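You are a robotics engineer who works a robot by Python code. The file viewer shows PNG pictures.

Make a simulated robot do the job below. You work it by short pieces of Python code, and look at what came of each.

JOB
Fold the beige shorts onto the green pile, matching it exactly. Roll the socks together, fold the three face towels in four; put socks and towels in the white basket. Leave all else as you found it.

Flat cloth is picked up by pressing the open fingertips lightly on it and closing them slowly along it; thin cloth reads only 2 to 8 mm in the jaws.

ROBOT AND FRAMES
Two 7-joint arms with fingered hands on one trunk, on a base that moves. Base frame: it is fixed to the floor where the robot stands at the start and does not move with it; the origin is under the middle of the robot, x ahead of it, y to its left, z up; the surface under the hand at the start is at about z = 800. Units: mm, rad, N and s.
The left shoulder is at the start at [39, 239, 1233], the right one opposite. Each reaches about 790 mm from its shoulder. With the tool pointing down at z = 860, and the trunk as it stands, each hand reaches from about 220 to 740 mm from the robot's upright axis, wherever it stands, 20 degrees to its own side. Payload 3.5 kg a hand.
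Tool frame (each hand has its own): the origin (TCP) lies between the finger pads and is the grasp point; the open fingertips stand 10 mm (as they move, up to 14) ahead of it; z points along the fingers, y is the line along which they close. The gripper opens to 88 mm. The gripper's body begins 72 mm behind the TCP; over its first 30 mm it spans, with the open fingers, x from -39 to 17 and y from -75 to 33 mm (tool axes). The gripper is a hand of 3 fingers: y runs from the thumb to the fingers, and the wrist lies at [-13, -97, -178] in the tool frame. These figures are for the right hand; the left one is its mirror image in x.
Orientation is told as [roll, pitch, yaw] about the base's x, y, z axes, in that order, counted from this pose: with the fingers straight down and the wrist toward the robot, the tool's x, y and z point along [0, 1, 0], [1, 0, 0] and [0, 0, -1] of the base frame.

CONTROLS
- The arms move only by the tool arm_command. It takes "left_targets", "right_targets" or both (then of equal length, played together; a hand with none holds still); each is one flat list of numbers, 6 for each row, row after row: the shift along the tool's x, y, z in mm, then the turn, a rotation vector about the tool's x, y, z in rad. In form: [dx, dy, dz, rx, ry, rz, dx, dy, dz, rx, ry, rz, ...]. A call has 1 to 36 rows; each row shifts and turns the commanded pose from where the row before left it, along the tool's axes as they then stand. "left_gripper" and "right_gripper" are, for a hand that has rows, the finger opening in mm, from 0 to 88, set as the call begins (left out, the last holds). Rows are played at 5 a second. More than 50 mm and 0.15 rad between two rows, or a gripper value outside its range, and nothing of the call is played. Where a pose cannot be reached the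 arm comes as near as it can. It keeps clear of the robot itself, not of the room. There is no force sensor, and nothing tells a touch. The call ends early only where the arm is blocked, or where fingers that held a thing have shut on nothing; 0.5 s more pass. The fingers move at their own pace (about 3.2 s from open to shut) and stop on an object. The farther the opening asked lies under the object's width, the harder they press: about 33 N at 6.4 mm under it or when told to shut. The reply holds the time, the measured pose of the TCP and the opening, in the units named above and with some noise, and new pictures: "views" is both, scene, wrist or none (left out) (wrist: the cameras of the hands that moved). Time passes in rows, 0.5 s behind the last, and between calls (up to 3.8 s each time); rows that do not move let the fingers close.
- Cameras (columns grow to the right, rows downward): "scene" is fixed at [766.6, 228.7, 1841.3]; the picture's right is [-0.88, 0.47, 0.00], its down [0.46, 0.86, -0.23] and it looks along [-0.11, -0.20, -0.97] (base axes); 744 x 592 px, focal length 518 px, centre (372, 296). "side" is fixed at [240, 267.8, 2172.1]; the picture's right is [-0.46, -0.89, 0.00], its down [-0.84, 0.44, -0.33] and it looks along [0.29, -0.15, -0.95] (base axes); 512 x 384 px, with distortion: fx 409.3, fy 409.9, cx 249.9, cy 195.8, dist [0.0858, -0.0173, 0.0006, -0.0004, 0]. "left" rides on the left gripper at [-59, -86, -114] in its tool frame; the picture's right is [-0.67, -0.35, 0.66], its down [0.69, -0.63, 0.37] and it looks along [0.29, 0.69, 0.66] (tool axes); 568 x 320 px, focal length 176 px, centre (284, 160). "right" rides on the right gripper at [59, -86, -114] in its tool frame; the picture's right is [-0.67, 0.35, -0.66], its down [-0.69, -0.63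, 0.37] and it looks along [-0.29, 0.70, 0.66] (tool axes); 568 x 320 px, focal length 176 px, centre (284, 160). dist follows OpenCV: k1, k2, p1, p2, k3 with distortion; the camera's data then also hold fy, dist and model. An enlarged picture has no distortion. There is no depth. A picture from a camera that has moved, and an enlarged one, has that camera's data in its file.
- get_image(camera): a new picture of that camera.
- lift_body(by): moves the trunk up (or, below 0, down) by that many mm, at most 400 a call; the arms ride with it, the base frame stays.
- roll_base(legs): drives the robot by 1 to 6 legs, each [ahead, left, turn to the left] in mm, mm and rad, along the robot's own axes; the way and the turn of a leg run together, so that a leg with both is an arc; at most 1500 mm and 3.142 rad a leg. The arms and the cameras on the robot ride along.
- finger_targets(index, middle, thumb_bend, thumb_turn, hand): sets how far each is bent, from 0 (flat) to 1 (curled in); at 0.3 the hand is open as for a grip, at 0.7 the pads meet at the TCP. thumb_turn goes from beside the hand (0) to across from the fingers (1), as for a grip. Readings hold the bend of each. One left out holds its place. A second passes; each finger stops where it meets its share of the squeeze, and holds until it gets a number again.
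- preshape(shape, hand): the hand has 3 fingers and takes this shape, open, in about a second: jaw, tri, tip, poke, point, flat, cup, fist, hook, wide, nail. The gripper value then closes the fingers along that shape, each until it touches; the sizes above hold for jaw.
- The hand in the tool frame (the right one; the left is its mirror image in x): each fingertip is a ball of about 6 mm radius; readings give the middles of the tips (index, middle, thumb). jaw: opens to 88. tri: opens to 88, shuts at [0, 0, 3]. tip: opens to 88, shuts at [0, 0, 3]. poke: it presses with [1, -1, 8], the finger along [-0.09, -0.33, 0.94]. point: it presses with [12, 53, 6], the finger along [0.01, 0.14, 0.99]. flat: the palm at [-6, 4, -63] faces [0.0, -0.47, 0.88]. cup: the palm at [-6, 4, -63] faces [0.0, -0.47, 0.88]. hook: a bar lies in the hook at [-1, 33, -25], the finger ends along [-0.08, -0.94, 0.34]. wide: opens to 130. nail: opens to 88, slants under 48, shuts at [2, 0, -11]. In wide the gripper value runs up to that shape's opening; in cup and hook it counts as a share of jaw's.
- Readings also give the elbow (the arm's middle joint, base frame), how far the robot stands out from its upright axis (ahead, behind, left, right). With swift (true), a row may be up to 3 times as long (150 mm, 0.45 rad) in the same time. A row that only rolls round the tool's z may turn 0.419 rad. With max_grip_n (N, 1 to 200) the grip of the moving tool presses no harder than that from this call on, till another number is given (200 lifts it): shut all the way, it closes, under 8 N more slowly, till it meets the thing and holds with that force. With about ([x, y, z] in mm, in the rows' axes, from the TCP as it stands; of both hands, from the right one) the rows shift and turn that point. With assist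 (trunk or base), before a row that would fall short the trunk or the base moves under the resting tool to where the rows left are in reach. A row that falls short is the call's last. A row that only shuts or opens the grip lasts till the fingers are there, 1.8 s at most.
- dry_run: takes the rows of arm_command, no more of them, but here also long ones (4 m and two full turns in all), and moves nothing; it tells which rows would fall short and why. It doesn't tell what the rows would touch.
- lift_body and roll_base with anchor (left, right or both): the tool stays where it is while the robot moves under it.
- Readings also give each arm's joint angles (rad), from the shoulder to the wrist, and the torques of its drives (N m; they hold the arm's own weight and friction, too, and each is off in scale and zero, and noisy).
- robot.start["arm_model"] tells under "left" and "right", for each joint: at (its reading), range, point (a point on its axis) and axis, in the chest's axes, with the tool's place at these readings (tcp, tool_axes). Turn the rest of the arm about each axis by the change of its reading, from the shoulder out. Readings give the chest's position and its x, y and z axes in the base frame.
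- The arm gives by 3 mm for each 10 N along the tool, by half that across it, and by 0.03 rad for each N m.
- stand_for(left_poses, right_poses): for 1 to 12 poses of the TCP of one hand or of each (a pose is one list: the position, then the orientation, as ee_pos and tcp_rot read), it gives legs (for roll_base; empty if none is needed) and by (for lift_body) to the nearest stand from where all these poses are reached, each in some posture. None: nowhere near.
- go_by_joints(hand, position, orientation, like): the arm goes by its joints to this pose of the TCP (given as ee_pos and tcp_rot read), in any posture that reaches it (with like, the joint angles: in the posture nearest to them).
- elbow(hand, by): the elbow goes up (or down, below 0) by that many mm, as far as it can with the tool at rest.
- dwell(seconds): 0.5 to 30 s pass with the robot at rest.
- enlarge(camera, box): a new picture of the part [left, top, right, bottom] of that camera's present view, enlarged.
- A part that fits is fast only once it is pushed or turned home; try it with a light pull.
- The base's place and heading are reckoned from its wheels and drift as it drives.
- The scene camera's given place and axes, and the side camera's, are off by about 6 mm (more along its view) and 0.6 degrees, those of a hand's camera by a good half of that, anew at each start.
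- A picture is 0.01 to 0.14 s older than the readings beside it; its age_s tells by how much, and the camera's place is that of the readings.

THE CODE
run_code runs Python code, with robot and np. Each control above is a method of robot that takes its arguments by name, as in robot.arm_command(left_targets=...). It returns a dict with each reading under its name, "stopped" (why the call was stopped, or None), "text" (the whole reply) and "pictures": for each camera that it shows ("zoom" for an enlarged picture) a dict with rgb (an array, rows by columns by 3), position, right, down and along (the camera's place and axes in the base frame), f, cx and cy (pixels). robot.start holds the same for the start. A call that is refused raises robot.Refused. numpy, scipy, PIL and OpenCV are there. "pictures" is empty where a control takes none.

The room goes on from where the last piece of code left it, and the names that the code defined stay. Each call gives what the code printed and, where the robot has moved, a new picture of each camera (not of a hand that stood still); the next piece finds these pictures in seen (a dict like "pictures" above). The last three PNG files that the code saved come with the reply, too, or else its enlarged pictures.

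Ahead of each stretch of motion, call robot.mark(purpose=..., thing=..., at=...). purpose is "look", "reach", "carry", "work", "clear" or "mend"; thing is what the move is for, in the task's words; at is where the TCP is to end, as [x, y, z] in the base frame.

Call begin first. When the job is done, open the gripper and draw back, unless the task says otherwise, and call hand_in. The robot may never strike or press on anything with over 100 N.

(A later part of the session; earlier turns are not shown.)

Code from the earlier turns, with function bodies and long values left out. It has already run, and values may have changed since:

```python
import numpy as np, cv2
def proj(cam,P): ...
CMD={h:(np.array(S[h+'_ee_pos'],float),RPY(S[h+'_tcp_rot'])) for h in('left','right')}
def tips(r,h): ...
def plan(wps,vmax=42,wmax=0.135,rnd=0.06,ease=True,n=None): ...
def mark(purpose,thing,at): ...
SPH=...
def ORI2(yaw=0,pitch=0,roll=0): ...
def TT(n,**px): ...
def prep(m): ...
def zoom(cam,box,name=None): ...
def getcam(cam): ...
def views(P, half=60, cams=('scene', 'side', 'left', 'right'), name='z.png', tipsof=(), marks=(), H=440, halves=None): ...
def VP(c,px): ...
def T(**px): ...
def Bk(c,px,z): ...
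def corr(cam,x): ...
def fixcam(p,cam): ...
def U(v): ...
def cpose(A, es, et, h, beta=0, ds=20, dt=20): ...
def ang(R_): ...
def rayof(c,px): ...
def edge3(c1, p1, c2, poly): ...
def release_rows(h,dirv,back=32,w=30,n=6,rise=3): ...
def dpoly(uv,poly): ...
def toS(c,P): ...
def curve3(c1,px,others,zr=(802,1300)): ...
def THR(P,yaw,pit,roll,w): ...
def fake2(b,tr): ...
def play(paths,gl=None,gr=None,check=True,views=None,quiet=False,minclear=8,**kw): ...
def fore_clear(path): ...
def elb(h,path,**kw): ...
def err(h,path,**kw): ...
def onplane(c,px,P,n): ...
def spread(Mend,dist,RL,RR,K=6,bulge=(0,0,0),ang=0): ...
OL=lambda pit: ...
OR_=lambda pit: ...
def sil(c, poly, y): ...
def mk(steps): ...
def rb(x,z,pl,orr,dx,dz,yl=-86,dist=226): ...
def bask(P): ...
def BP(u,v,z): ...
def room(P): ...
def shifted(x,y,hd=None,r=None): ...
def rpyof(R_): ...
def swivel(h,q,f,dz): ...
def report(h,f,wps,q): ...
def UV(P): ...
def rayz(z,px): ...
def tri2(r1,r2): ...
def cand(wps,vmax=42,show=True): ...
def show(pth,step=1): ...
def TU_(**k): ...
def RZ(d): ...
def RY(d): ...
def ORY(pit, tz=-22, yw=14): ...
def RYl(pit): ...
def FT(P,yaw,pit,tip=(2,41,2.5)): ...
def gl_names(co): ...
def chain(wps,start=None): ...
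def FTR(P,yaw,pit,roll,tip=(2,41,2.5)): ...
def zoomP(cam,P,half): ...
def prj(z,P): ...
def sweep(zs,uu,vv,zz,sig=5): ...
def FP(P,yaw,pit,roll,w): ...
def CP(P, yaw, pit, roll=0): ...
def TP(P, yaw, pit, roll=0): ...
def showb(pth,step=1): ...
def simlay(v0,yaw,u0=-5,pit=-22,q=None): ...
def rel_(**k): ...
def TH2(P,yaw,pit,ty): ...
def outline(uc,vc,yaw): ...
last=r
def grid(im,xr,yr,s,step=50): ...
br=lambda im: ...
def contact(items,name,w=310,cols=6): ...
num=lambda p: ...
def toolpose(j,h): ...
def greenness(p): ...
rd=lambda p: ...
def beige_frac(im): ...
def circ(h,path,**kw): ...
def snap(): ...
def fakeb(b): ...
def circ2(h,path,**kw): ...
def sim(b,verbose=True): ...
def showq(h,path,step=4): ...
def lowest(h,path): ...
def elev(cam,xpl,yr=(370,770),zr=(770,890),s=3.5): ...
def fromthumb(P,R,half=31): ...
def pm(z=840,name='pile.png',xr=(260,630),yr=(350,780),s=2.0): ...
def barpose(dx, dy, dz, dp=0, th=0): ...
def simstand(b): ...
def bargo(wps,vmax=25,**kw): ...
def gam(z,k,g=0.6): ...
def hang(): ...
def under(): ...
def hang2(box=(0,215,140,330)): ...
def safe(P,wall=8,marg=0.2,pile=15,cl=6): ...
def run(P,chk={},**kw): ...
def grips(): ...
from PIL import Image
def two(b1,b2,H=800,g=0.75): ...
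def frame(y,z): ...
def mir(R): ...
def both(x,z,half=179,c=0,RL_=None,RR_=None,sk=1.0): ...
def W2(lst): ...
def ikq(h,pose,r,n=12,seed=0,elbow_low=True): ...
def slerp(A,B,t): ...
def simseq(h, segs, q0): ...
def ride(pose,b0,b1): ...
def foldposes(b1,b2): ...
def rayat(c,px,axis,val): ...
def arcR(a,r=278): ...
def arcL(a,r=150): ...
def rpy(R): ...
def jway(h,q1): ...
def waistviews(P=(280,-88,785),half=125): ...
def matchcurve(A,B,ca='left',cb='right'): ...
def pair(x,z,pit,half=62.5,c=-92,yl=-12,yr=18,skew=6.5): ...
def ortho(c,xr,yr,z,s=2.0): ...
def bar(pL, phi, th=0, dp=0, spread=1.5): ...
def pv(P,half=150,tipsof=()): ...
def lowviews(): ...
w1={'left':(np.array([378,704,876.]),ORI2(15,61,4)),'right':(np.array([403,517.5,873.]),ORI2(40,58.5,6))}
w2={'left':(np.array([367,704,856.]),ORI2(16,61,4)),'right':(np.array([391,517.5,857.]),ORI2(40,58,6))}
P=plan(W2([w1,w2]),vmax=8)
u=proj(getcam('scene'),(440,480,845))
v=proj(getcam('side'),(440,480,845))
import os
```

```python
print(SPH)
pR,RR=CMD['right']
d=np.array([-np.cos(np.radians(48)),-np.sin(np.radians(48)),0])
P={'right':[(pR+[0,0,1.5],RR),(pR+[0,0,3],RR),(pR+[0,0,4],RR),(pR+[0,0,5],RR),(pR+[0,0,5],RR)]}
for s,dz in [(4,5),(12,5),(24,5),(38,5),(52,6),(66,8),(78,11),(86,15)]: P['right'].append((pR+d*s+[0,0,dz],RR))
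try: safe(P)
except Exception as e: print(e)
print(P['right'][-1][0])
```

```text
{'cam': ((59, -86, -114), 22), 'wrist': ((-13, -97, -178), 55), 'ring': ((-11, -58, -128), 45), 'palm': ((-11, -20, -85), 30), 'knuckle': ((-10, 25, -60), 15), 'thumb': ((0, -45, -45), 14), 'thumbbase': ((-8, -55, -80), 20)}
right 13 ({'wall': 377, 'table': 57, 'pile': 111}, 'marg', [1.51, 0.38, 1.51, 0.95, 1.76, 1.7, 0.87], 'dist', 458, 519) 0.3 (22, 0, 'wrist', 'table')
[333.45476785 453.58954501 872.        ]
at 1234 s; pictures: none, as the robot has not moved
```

```python
P={'right':[(pR+[0,0,z],RR) for z in (0,0.7,1.5,2.5,3.5,4)]}
for s,dz in [(3,4),(10,4),(21,4),(35,4),(50,5),(64,7),(76,10),(84,14)]: P['right'].append((pR+d*s+[0,0,dz],RR))
mark('clear','beige shorts',P['right'][-1][0])
r=run(P,gr=36)
pm(z=842,xr=(260,660),yr=(380,780),s=2.0)
```

```text
right 14 ({'wall': 377, 'table': 57, 'pile': 110}, 'marg', [1.51, 0.38, 1.51, 0.96, 1.76, 1.7, 0.87], 'dist', 460, 520) 0.3 (20, 0, 'wrist', 'table')
t 1237.5 stopped None base [8.3, 126.5, 0.624] chest [10.3, 129.4, 1191.6]
right [335.9, 457.2, 869.9] err [ 1.1  2.1 -1.1] rpy [  5.7 -57.9  40.2] w 36.0 elbow [249.0, 20.0, 900.0] tips [[4.4, 24.1, 3.5], [-9.3, 23.1, 3.4], [0.4, -24.7, 3.1]]
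right tq [4.68, -2.72, 1.45, 5.21, -0.52, -0.28, 0.26] q [0.351, 0.061, -1.038, 1.546, -1.098, -1.148, 1.951]
at 1238 s; pictures: scene, right, side, pile.png
```

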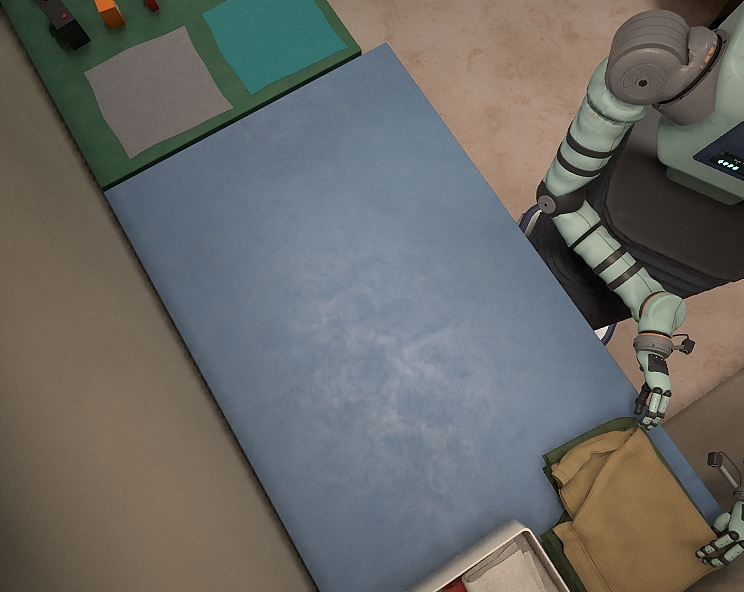

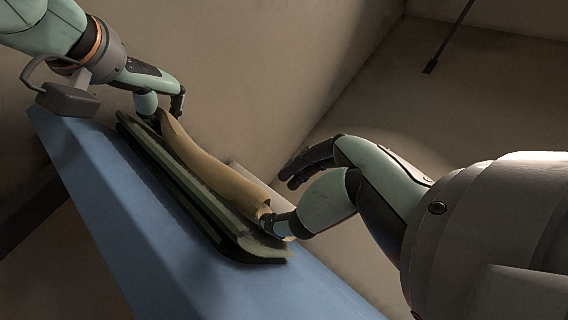

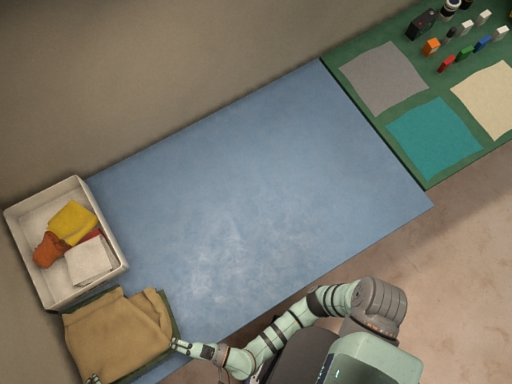

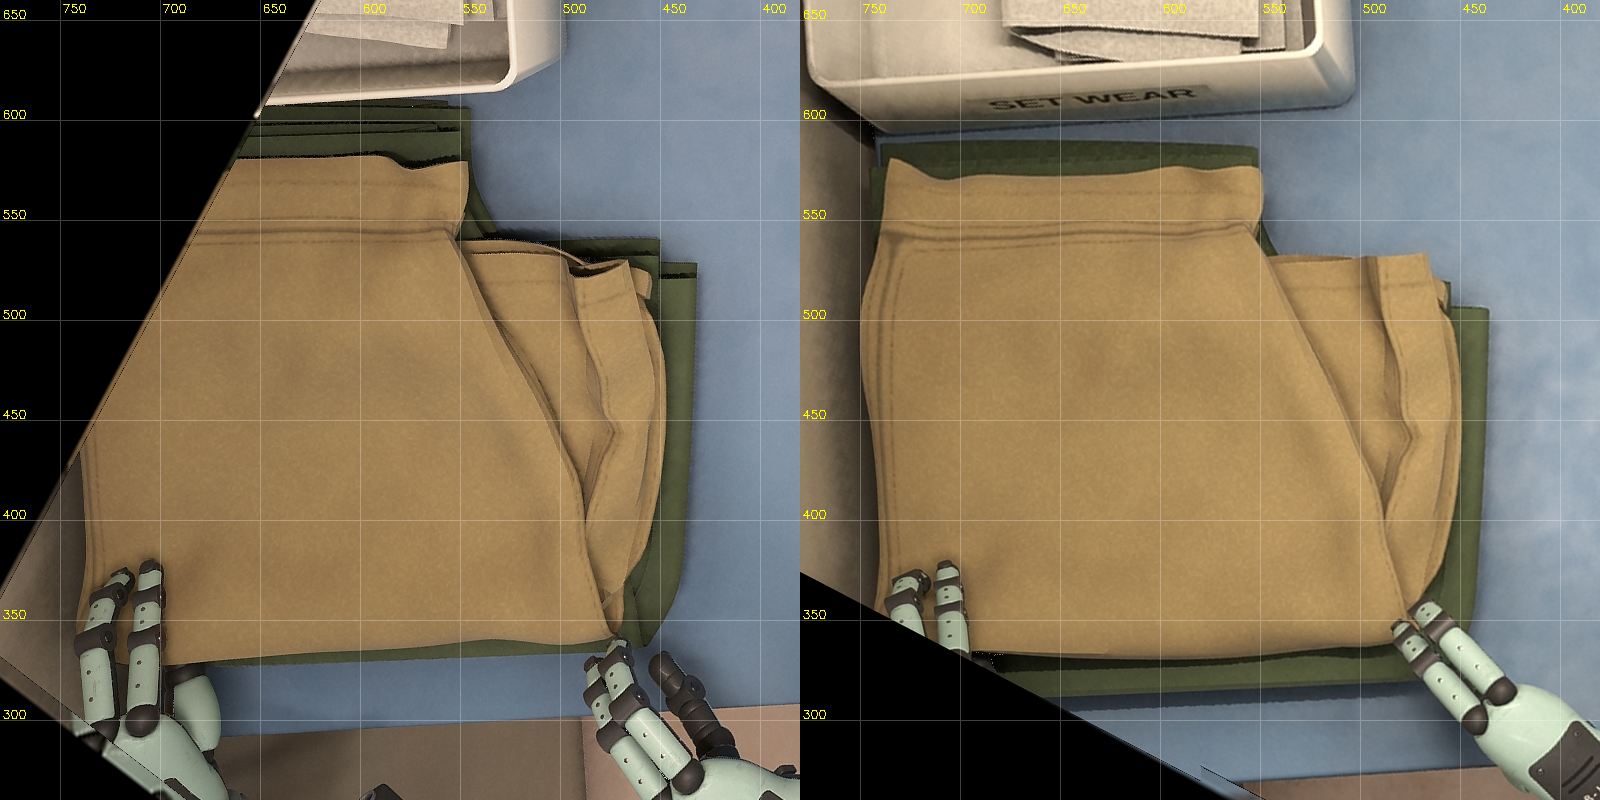

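```python
two([int(u[0]-62),int(u[1]-55),int(u[0]+62),int(u[1]+55)],[int(v[0]-42),int(v[1]-42),int(v[0]+42),int(v[1]+42)],700,g=0.9)
z=zoom('right',[200,140,340,290]); Image.fromarray(gam(z,600/z['rgb'].shape[0],0.55)).save('r.png')
```

```text
at 1238 s; pictures: z.png, r.png
```

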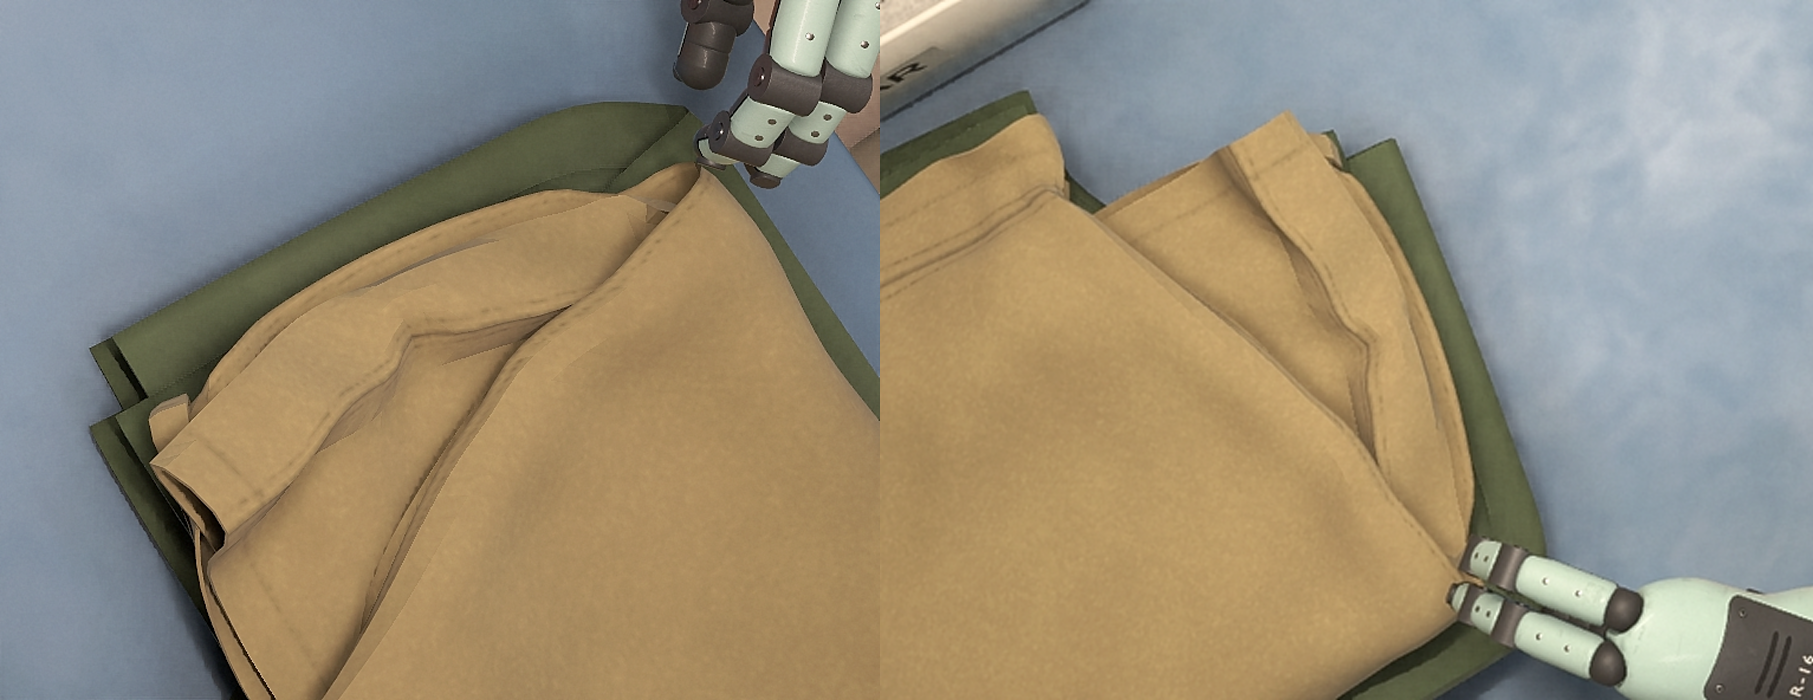

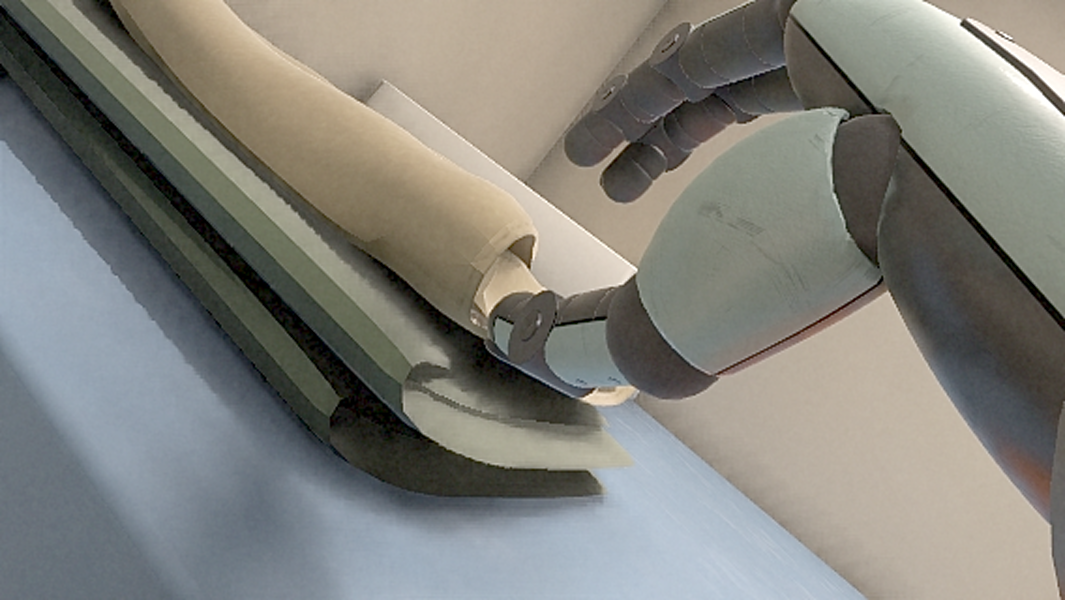

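```python
for n,a,b in [('outer',(151,462),(1288,110)),('inner',(222,531),(1228,145)),('kink',(410,337),(1368,343)),('base',(222,545),(1222,152)),('lowcorner',(152,405),(1326,134)),('g up',(90,427),(1335,131)),('g low',(90,347),(1395,138)),('foldcorner',(703,166),(1468,590)),('bend',(316,456),(1280,232))]:
    print(n,T(scene=a,side=b))
for n,c,px,zs in [('legsurf','scene',(320,540),(835,840,845)),('lowedge','scene',(300,292),(830,840,850)),('lowedge','side',(1425,290),(830,840,850))]:
    print(n,[np.round(Bk(c,px,z)) for z in zs])
```

```text
outer (array([531.9, 465.1, 850.1]), [0.7, 0.7])
inner (array([527.5, 487.4, 863. ]), [1.1, 1.1])
kink (array([442.9, 474.7, 835.8]), [0.4, 0.4])
base (array([527.8, 491.9, 856.1]), [0.7, 0.7])
lowcorner (array([519.8, 456.8, 835.9]), [2.0, 2.0])
g up (array([528.6, 461.5, 792.1]), [0.2, 0.2])
g low (array([515.6, 442.1, 790.4]), [0.1, 0.1])
foldcorner (array([345.5, 473.3, 849.4]), [1.9, 1.9])
bend (array([491.1, 484.3, 856. ]), [0.5, 0.5])
legsurf [array([497., 509., 835.]), array([498., 508., 840.]), array([500., 506., 845.])]
lowedge [array([462., 450., 830.]), array([466., 448., 840.]), array([468., 445., 850.])]
lowedge [array([452., 450., 830.]), array([450., 448., 840.]), array([448., 447., 850.])]
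at 1238 s; pictures: none, as the robot has not moved
```

```python
pR,RR=CMD['right']
for yaw,pit,rol in [(15,0,0),(15,0,10),(18,3,15),(25,3,10),(25,5,20)]:
    Rg=ORI2(yaw,pit,rol)
    P=plan({'right':[(pR+[20,0,40],slerp(RR,Rg,0.3)),(np.array([450,490,905.]),slerp(RR,Rg,0.85)),(np.array([475,497,875.]),Rg),(np.array([475,497,845.]),Rg),(np.array([470,430,838.]),Rg)]},vmax=30)
    print(yaw,pit,rol)
    try: safe(P)
    except Exception as e: print(e)
print(os.listdir('.'))
```

```text
15 0 0
right 14 ({'wall': 330, 'table': 58, 'pile': 127}, 'marg', [1.47, 0.09, 1.54, 0.8, 1.8, 1.16, 1.09], 'dist', 428, 546) 0.3 (47, 0, 'thumb', 'table')
unsafe
15 0 10
right 14 ({'wall': 345, 'table': 58, 'pile': 128}, 'marg', [1.47, 0.12, 1.54, 0.78, 1.8, 1.26, 1.09], 'dist', 424, 526) 0.1 (47, 0, 'thumb', 'table')
unsafe
18 3 15
right 13 ({'wall': 355, 'table': 58, 'pile': 126}, 'marg', [1.48, 0.16, 1.54, 0.78, 1.81, 1.37, 1.09], 'dist', 423, 510) 0.2 (48, 0, 'thumb', 'table')
unsafe
25 3 10
right 13 ({'wall': 354, 'table': 58, 'pile': 128}, 'marg', [1.48, 0.18, 1.54, 0.77, 1.81, 1.35, 1.1], 'dist', 421, 514) 0.2 (48, 0, 'thumb', 'table')
unsafe
25 5 20
right 13 ({'wall': 369, 'table': 58, 'pile': 129}, 'marg', [1.49, 0.27, 1.54, 0.75, 1.81, 1.48, 1.09], 'dist', 418, 500) 0.2 (48, 0, 'thumb', 'table')
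['now.json', '.link', 'r.png', 't.png', 'pile0.png', 'cmp.png', '.new', 'pile.png', 'a.png', 'shorts.png', 'white.png', 'tips.png', '.mark', 'v1.png', 'socks.png', 's.png', 'scene.png', 'p.png', 'cmp2.png', 'z0.png', 'v2.png', '.shown', 'z3.png', 'z1.png', 'l.png', 'z.png', 'yellow.png', 'tw_white.png', 'td_scene.png', 'v3.png', 'printed.txt', 'shorts2.png', 'pics', 'tw_yellow.png', 'z2.png', 'tw_red.png', 'm.png', 'td_side.png', 'red.png', 'side.png', 'b.png']
at 1238 s; pictures: none, as the robot has not moved
```

```python
Rg=ORI2(24,4,19)
mark('reach','beige shorts',(476,497,846))
P=plan({'right':[(pR+[22,0,38],slerp(RR,Rg,0.25)),(np.array([445,488,905.]),slerp(RR,Rg,0.85)),(np.array([476,497,882.]),Rg)]},vmax=30)
r=run(P,gr=46)
print(tips(last,'right'))
views((480,480,845),half=85,cams=('scene','side','right'),tipsof=('right',),H=480)
```

```text
right 10 ({'wall': 365, 'table': 58, 'pile': 142}, 'marg', [1.49, 0.24, 1.54, 0.76, 1.8, 1.43, 1.09], 'dist', 421, 499) 0.2 (48, 0, 'thumb', 'table')
t 1240.6 stopped None base [8.3, 126.5, 0.624] chest [10.9, 129.9, 1192.0]
right [476.7, 499.4, 880.6] err [ 0.7  2.4 -1.4] rpy [18.9 -3.8 23.9] w 44.5 elbow [353.0, 113.0, 983.0] tips [[5.3, 29.1, 4.2], [-9.0, 28.5, 2.6], [-0.3, -29.8, 3.2]]
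right tq [9.25, -0.68, 2.69, 4.82, -0.26, 0.08, 0.27] q [0.848, 0.08, -0.565, 1.328, 0.463, -1.452, 1.55]
[[500.8024729  517.04938207 880.26816783]
 [506.13248498 504.04707338 877.11524223]
 [449.39632112 488.12875204 875.51688197]]
at 1241 s; pictures: scene, right, side, z.png
```

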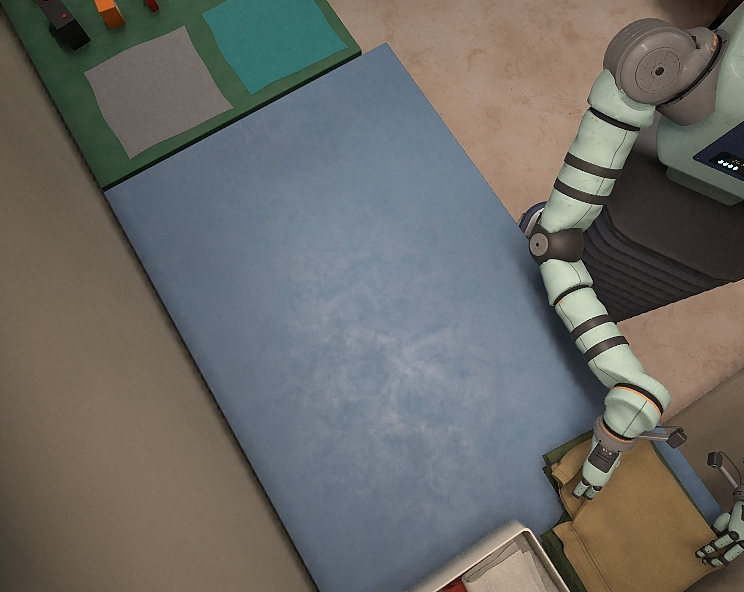

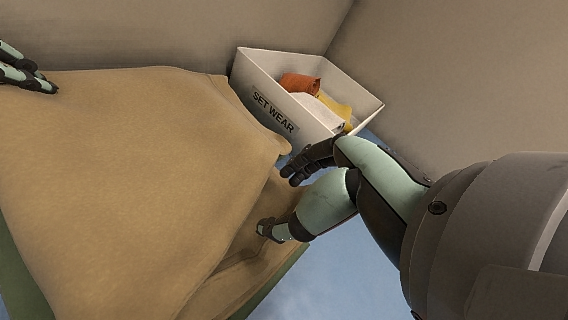

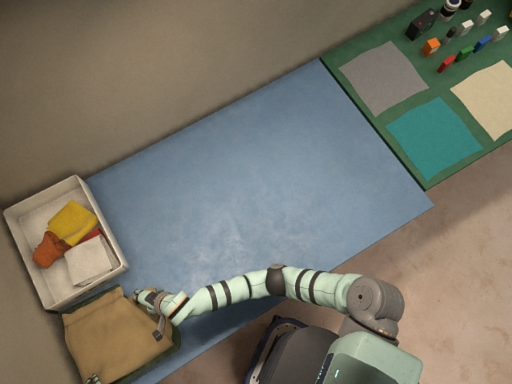

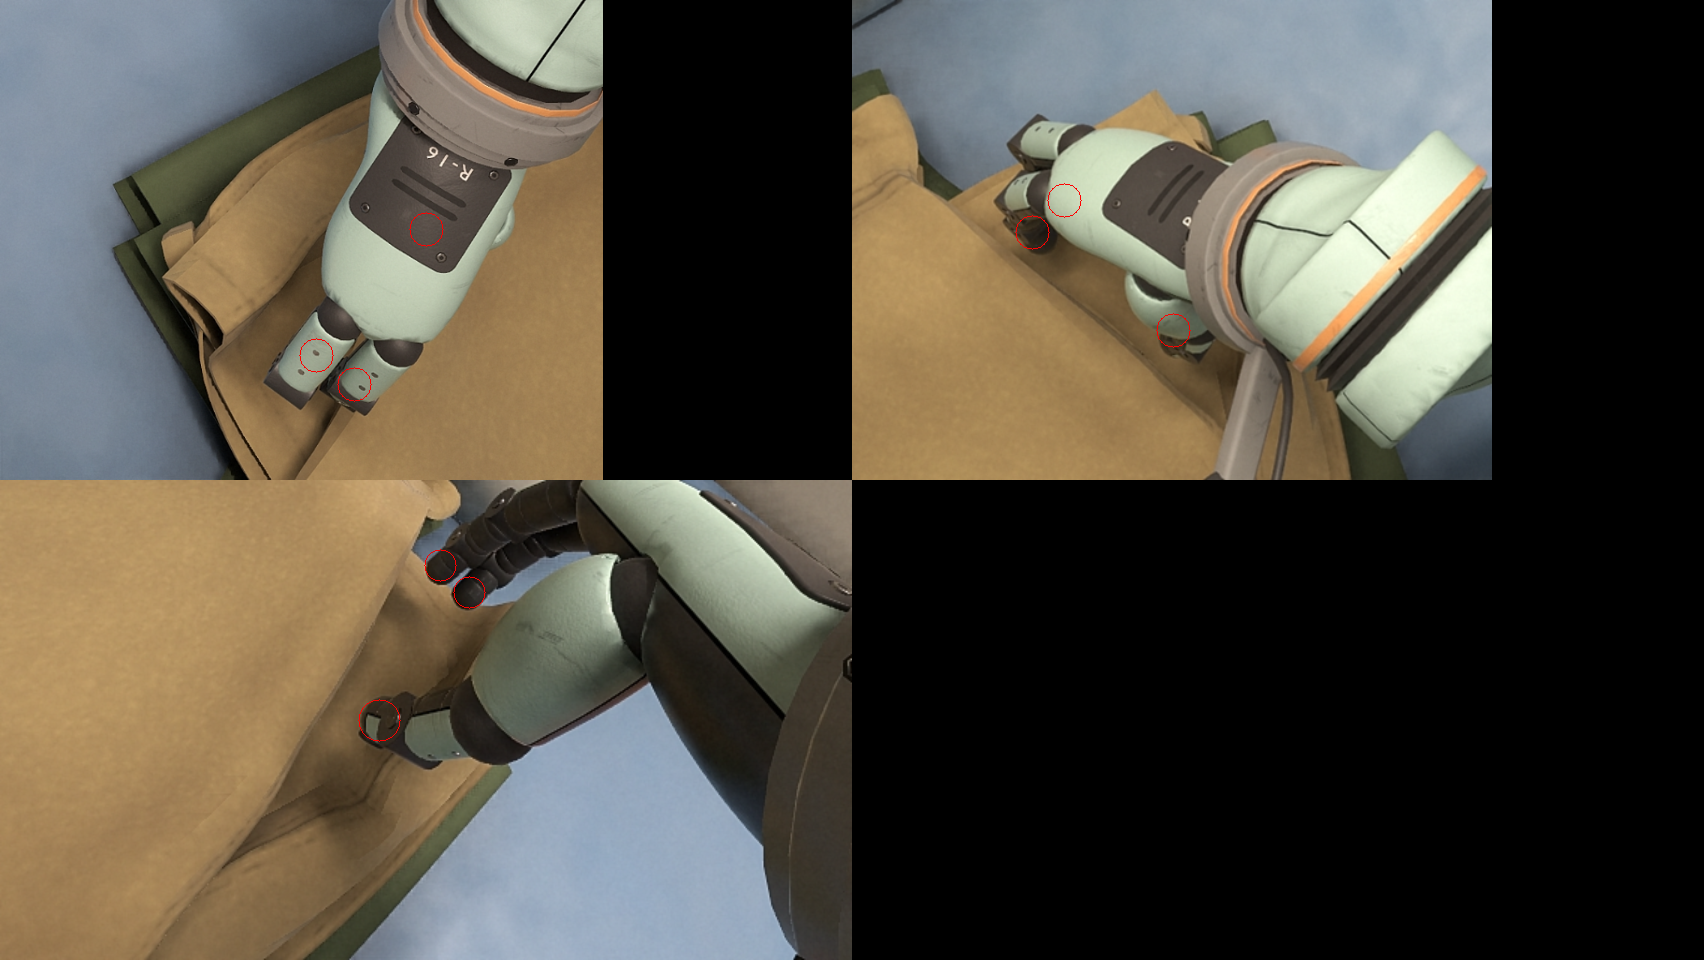

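```python
for n,px in [('kink',(363,799)),('under',(228,862)),('wallbase',(330,775)),('gcorner',(511,769))]:
    print(n,[np.round(Bk('right',px,z)) for z in (820,830,835,840,845,850)])
z=zoom('right',[170,150,330,320]); Image.fromarray(gam(z,800/z['rgb'].shape[0],0.65)).save('r.png')
```

```text
kink [array([456., 474., 820.]), array([452., 475., 830.]), array([450., 475., 835.]), array([448., 475., 840.]), array([446., 475., 845.]), array([444., 475., 850.])]
under [array([412., 487., 820.]), array([411., 487., 830.]), array([410., 487., 835.]), array([409., 486., 840.]), array([408., 486., 845.]), array([408., 486., 850.])]
wallbase [array([451., 488., 820.]), array([447., 488., 830.]), array([446., 487., 835.]), array([444., 487., 840.]), array([442., 487., 845.]), array([440., 487., 850.])]
gcorner [array([513., 444., 820.]), array([506., 445., 830.]), array([502., 446., 835.]), array([499., 447., 840.]), array([495., 448., 845.]), array([492., 449., 850.])]
at 1241 s; pictures: r.png
```

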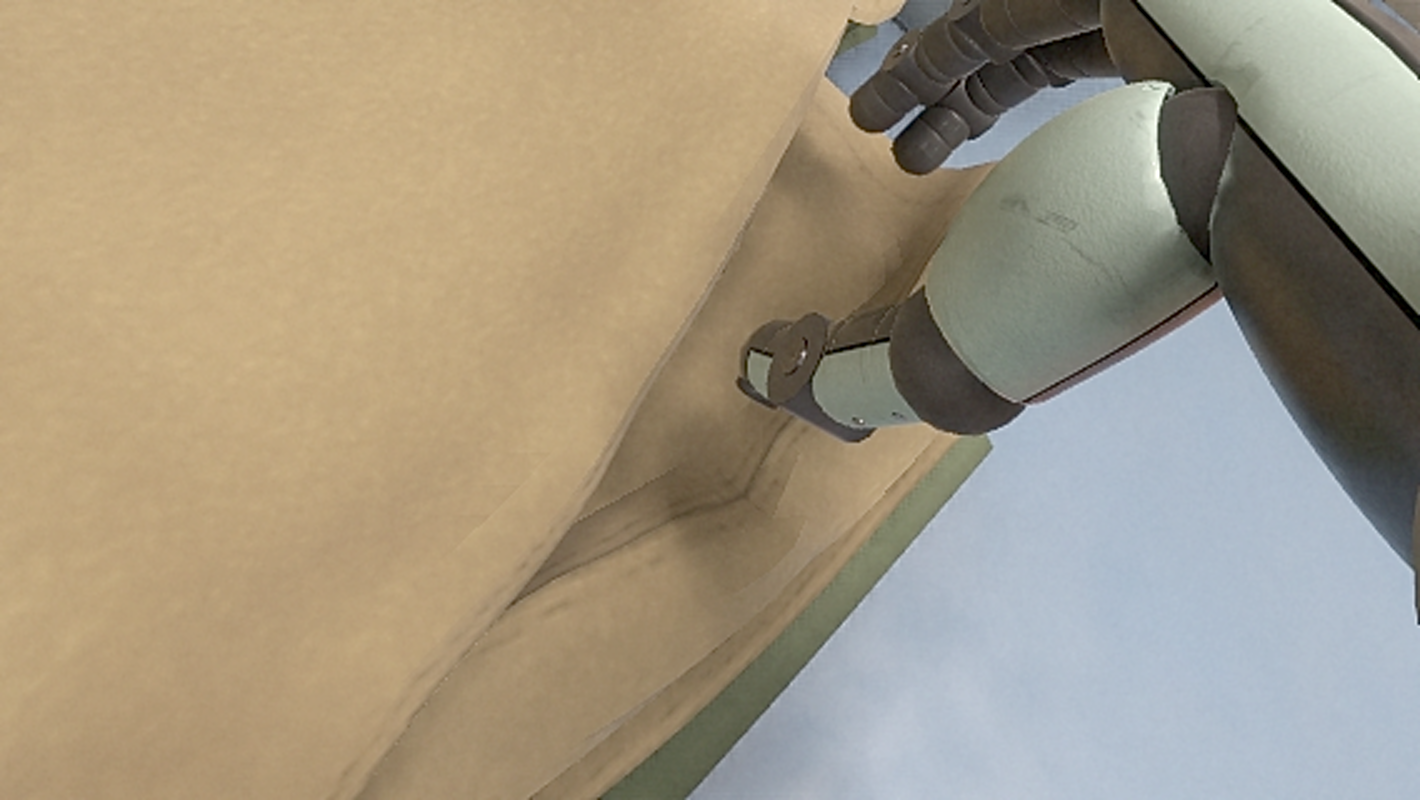

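```python
mark('work','beige shorts',(476,462,843))
P=plan({'right':[(np.array([476,497,850.]),Rg),(np.array([476,490,847.]),Rg),(np.array([476,462,844.]),Rg)]},vmax=[14,8,9])
r=run(P)
print(tips(last,'right'))
views((480,470,845),half=85,cams=('scene','side','right'),H=480)
```

```text
right 9 ({'wall': 364, 'table': 84, 'pile': 128}, 'marg', [1.87, 0.49, 1.96, 1.09, 2.4, 1.42, 1.46], 'dist', 483, 505) 0.2 (69, 7, 'thumb', 'table')
t 1243.0 stopped None base [8.3, 126.5, 0.624] chest [10.1, 130.1, 1191.8]
right [475.7, 466.3, 846.0] err [-0.3  4.3  2. ] rpy [19.2 -4.1 24.1] w 46.6 elbow [372.0, 71.0, 974.0] tips [[5.3, 29.1, 4.2], [-9.0, 30.1, 3.8], [0.9, -29.5, 2.5]]
right tq [5.25, 2.0, 1.82, 0.77, 0.04, -1.42, -0.05] q [0.787, 0.229, -0.716, 1.424, 0.496, -1.381, 1.651]
[[499.72634862 484.0555336  845.87510576]
 [506.49344303 472.14441971 841.63461058]
 [448.29800689 455.86198861 841.81805165]]
at 1243 s; pictures: scene, right, side, z.png
```

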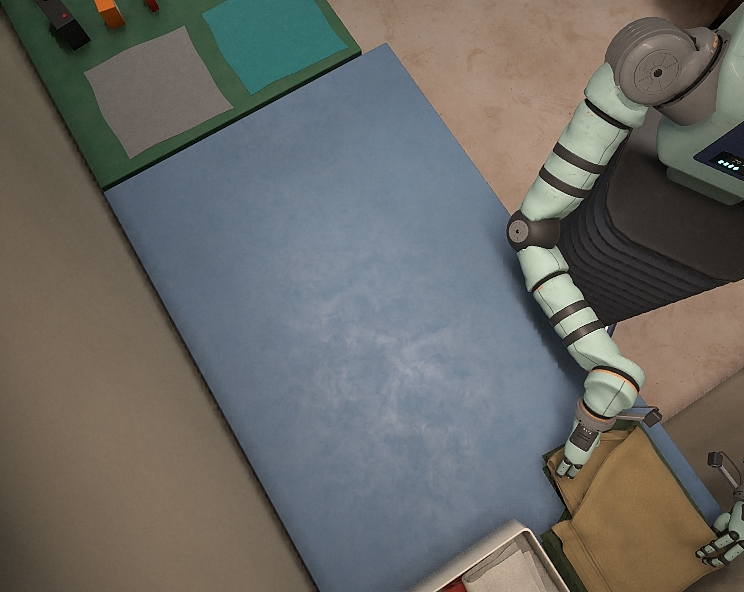

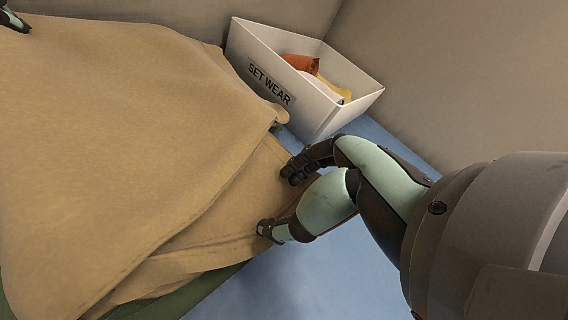

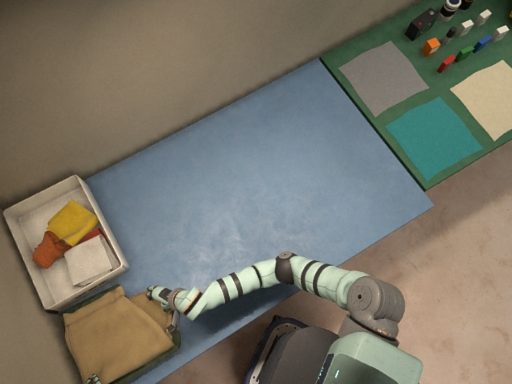

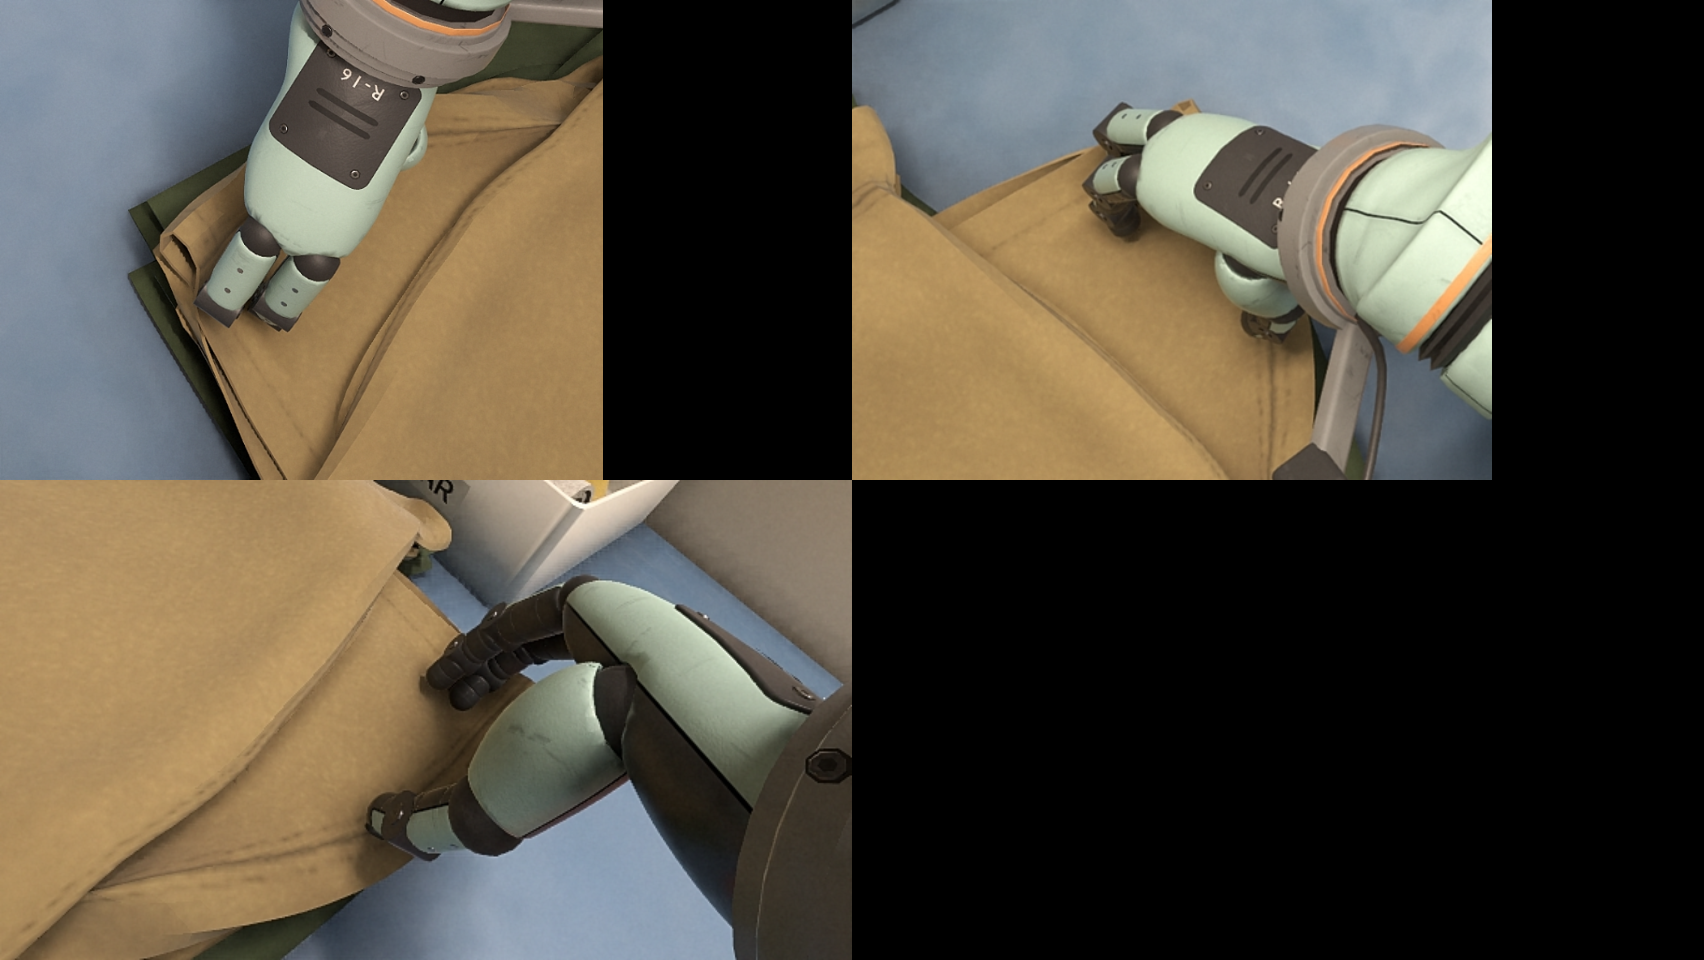

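```python
pm(z=838,xr=(260,660),yr=(380,780),s=2.0)
```

```text
at 1243 s; pictures: pile.png
```

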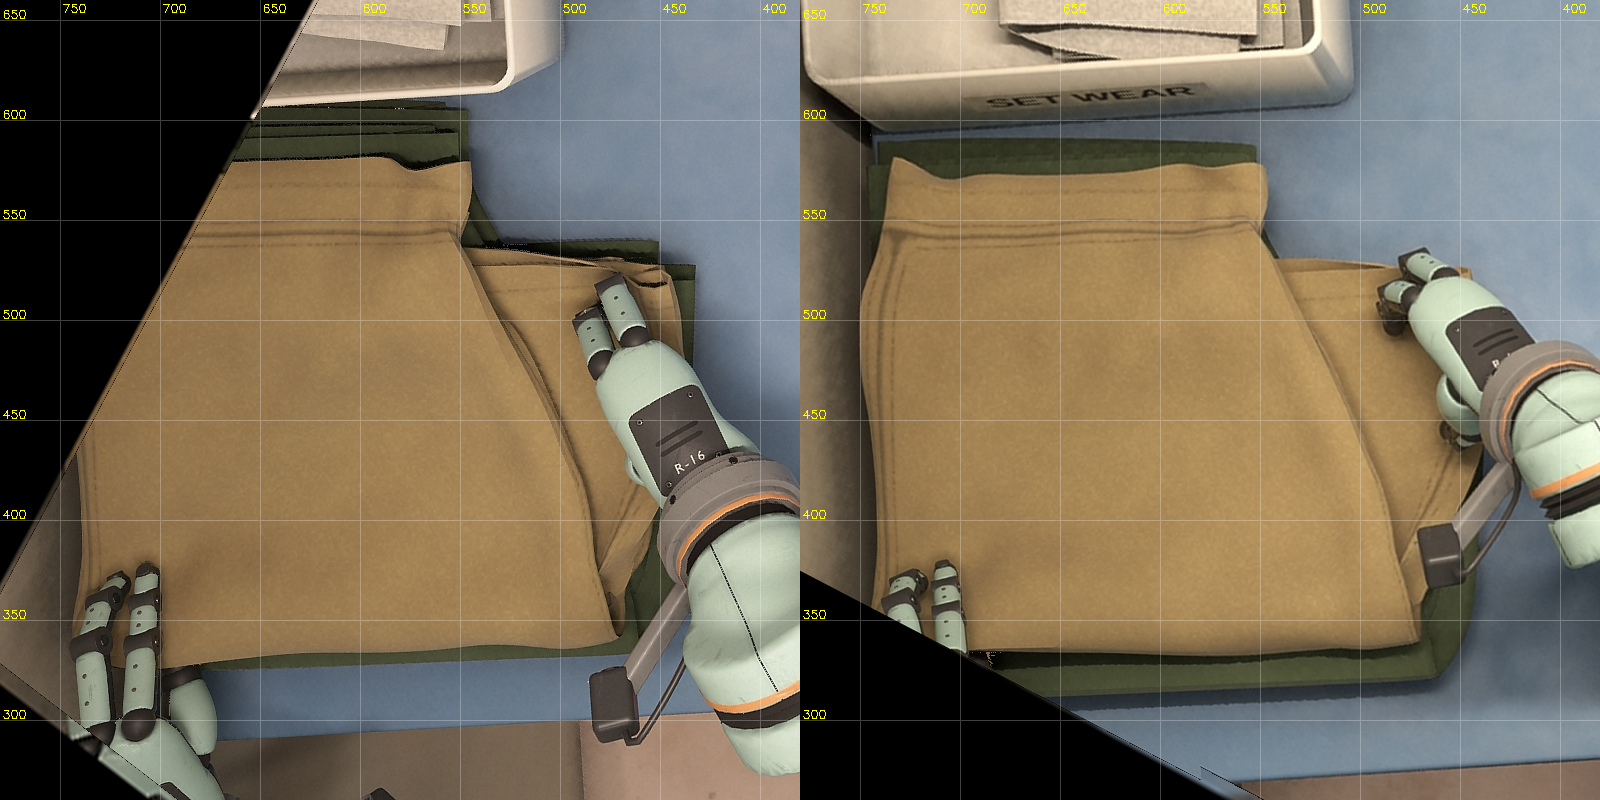

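```python
mark('clear','beige shorts',(450,385,925))
Rr2=ORI2(30,15,15)
P=plan({'right':[(np.array([476,462,872.]),Rg),(np.array([450,385,925.]),Rr2)]},vmax=[14,30])
r=run(P)
pm(z=838,xr=(260,660),yr=(380,780),s=2.0)
two([int(u[0]-62),int(u[1]-55),int(u[0]+62),int(u[1]+55)],[int(v[0]-42),int(v[1]-42),int(v[0]+42),int(v[1]+42)],640,g=0.9)
```

```text
right 7 ({'wall': 382, 'table': 58, 'pile': 135}, 'marg', [1.78, 0.64, 1.85, 0.53, 2.32, 1.2, 1.35], 'dist', 369, 481) 0.2 (73, 0, 'thumb', 'table')
t 1245.0 stopped None base [8.3, 126.5, 0.624] chest [11.1, 129.3, 1191.6]
right [450.6, 387.3, 923.5] err [ 0.6  2.3 -1.5] rpy [ 14.9 -14.7  29.9] w 46.2 elbow [378.0, 1.0, 957.0] tips [[5.3, 29.1, 4.2], [-9.6, 29.4, 3.1], [0.2, -29.8, 3.3]]
right tq [7.73, 0.09, 3.32, 3.65, -0.22, 0.03, 0.24] q [0.627, 0.396, -0.684, 1.983, 0.517, -1.679, 1.641]
at 1245 s; pictures: scene, right, side, pile.png, z.png
```

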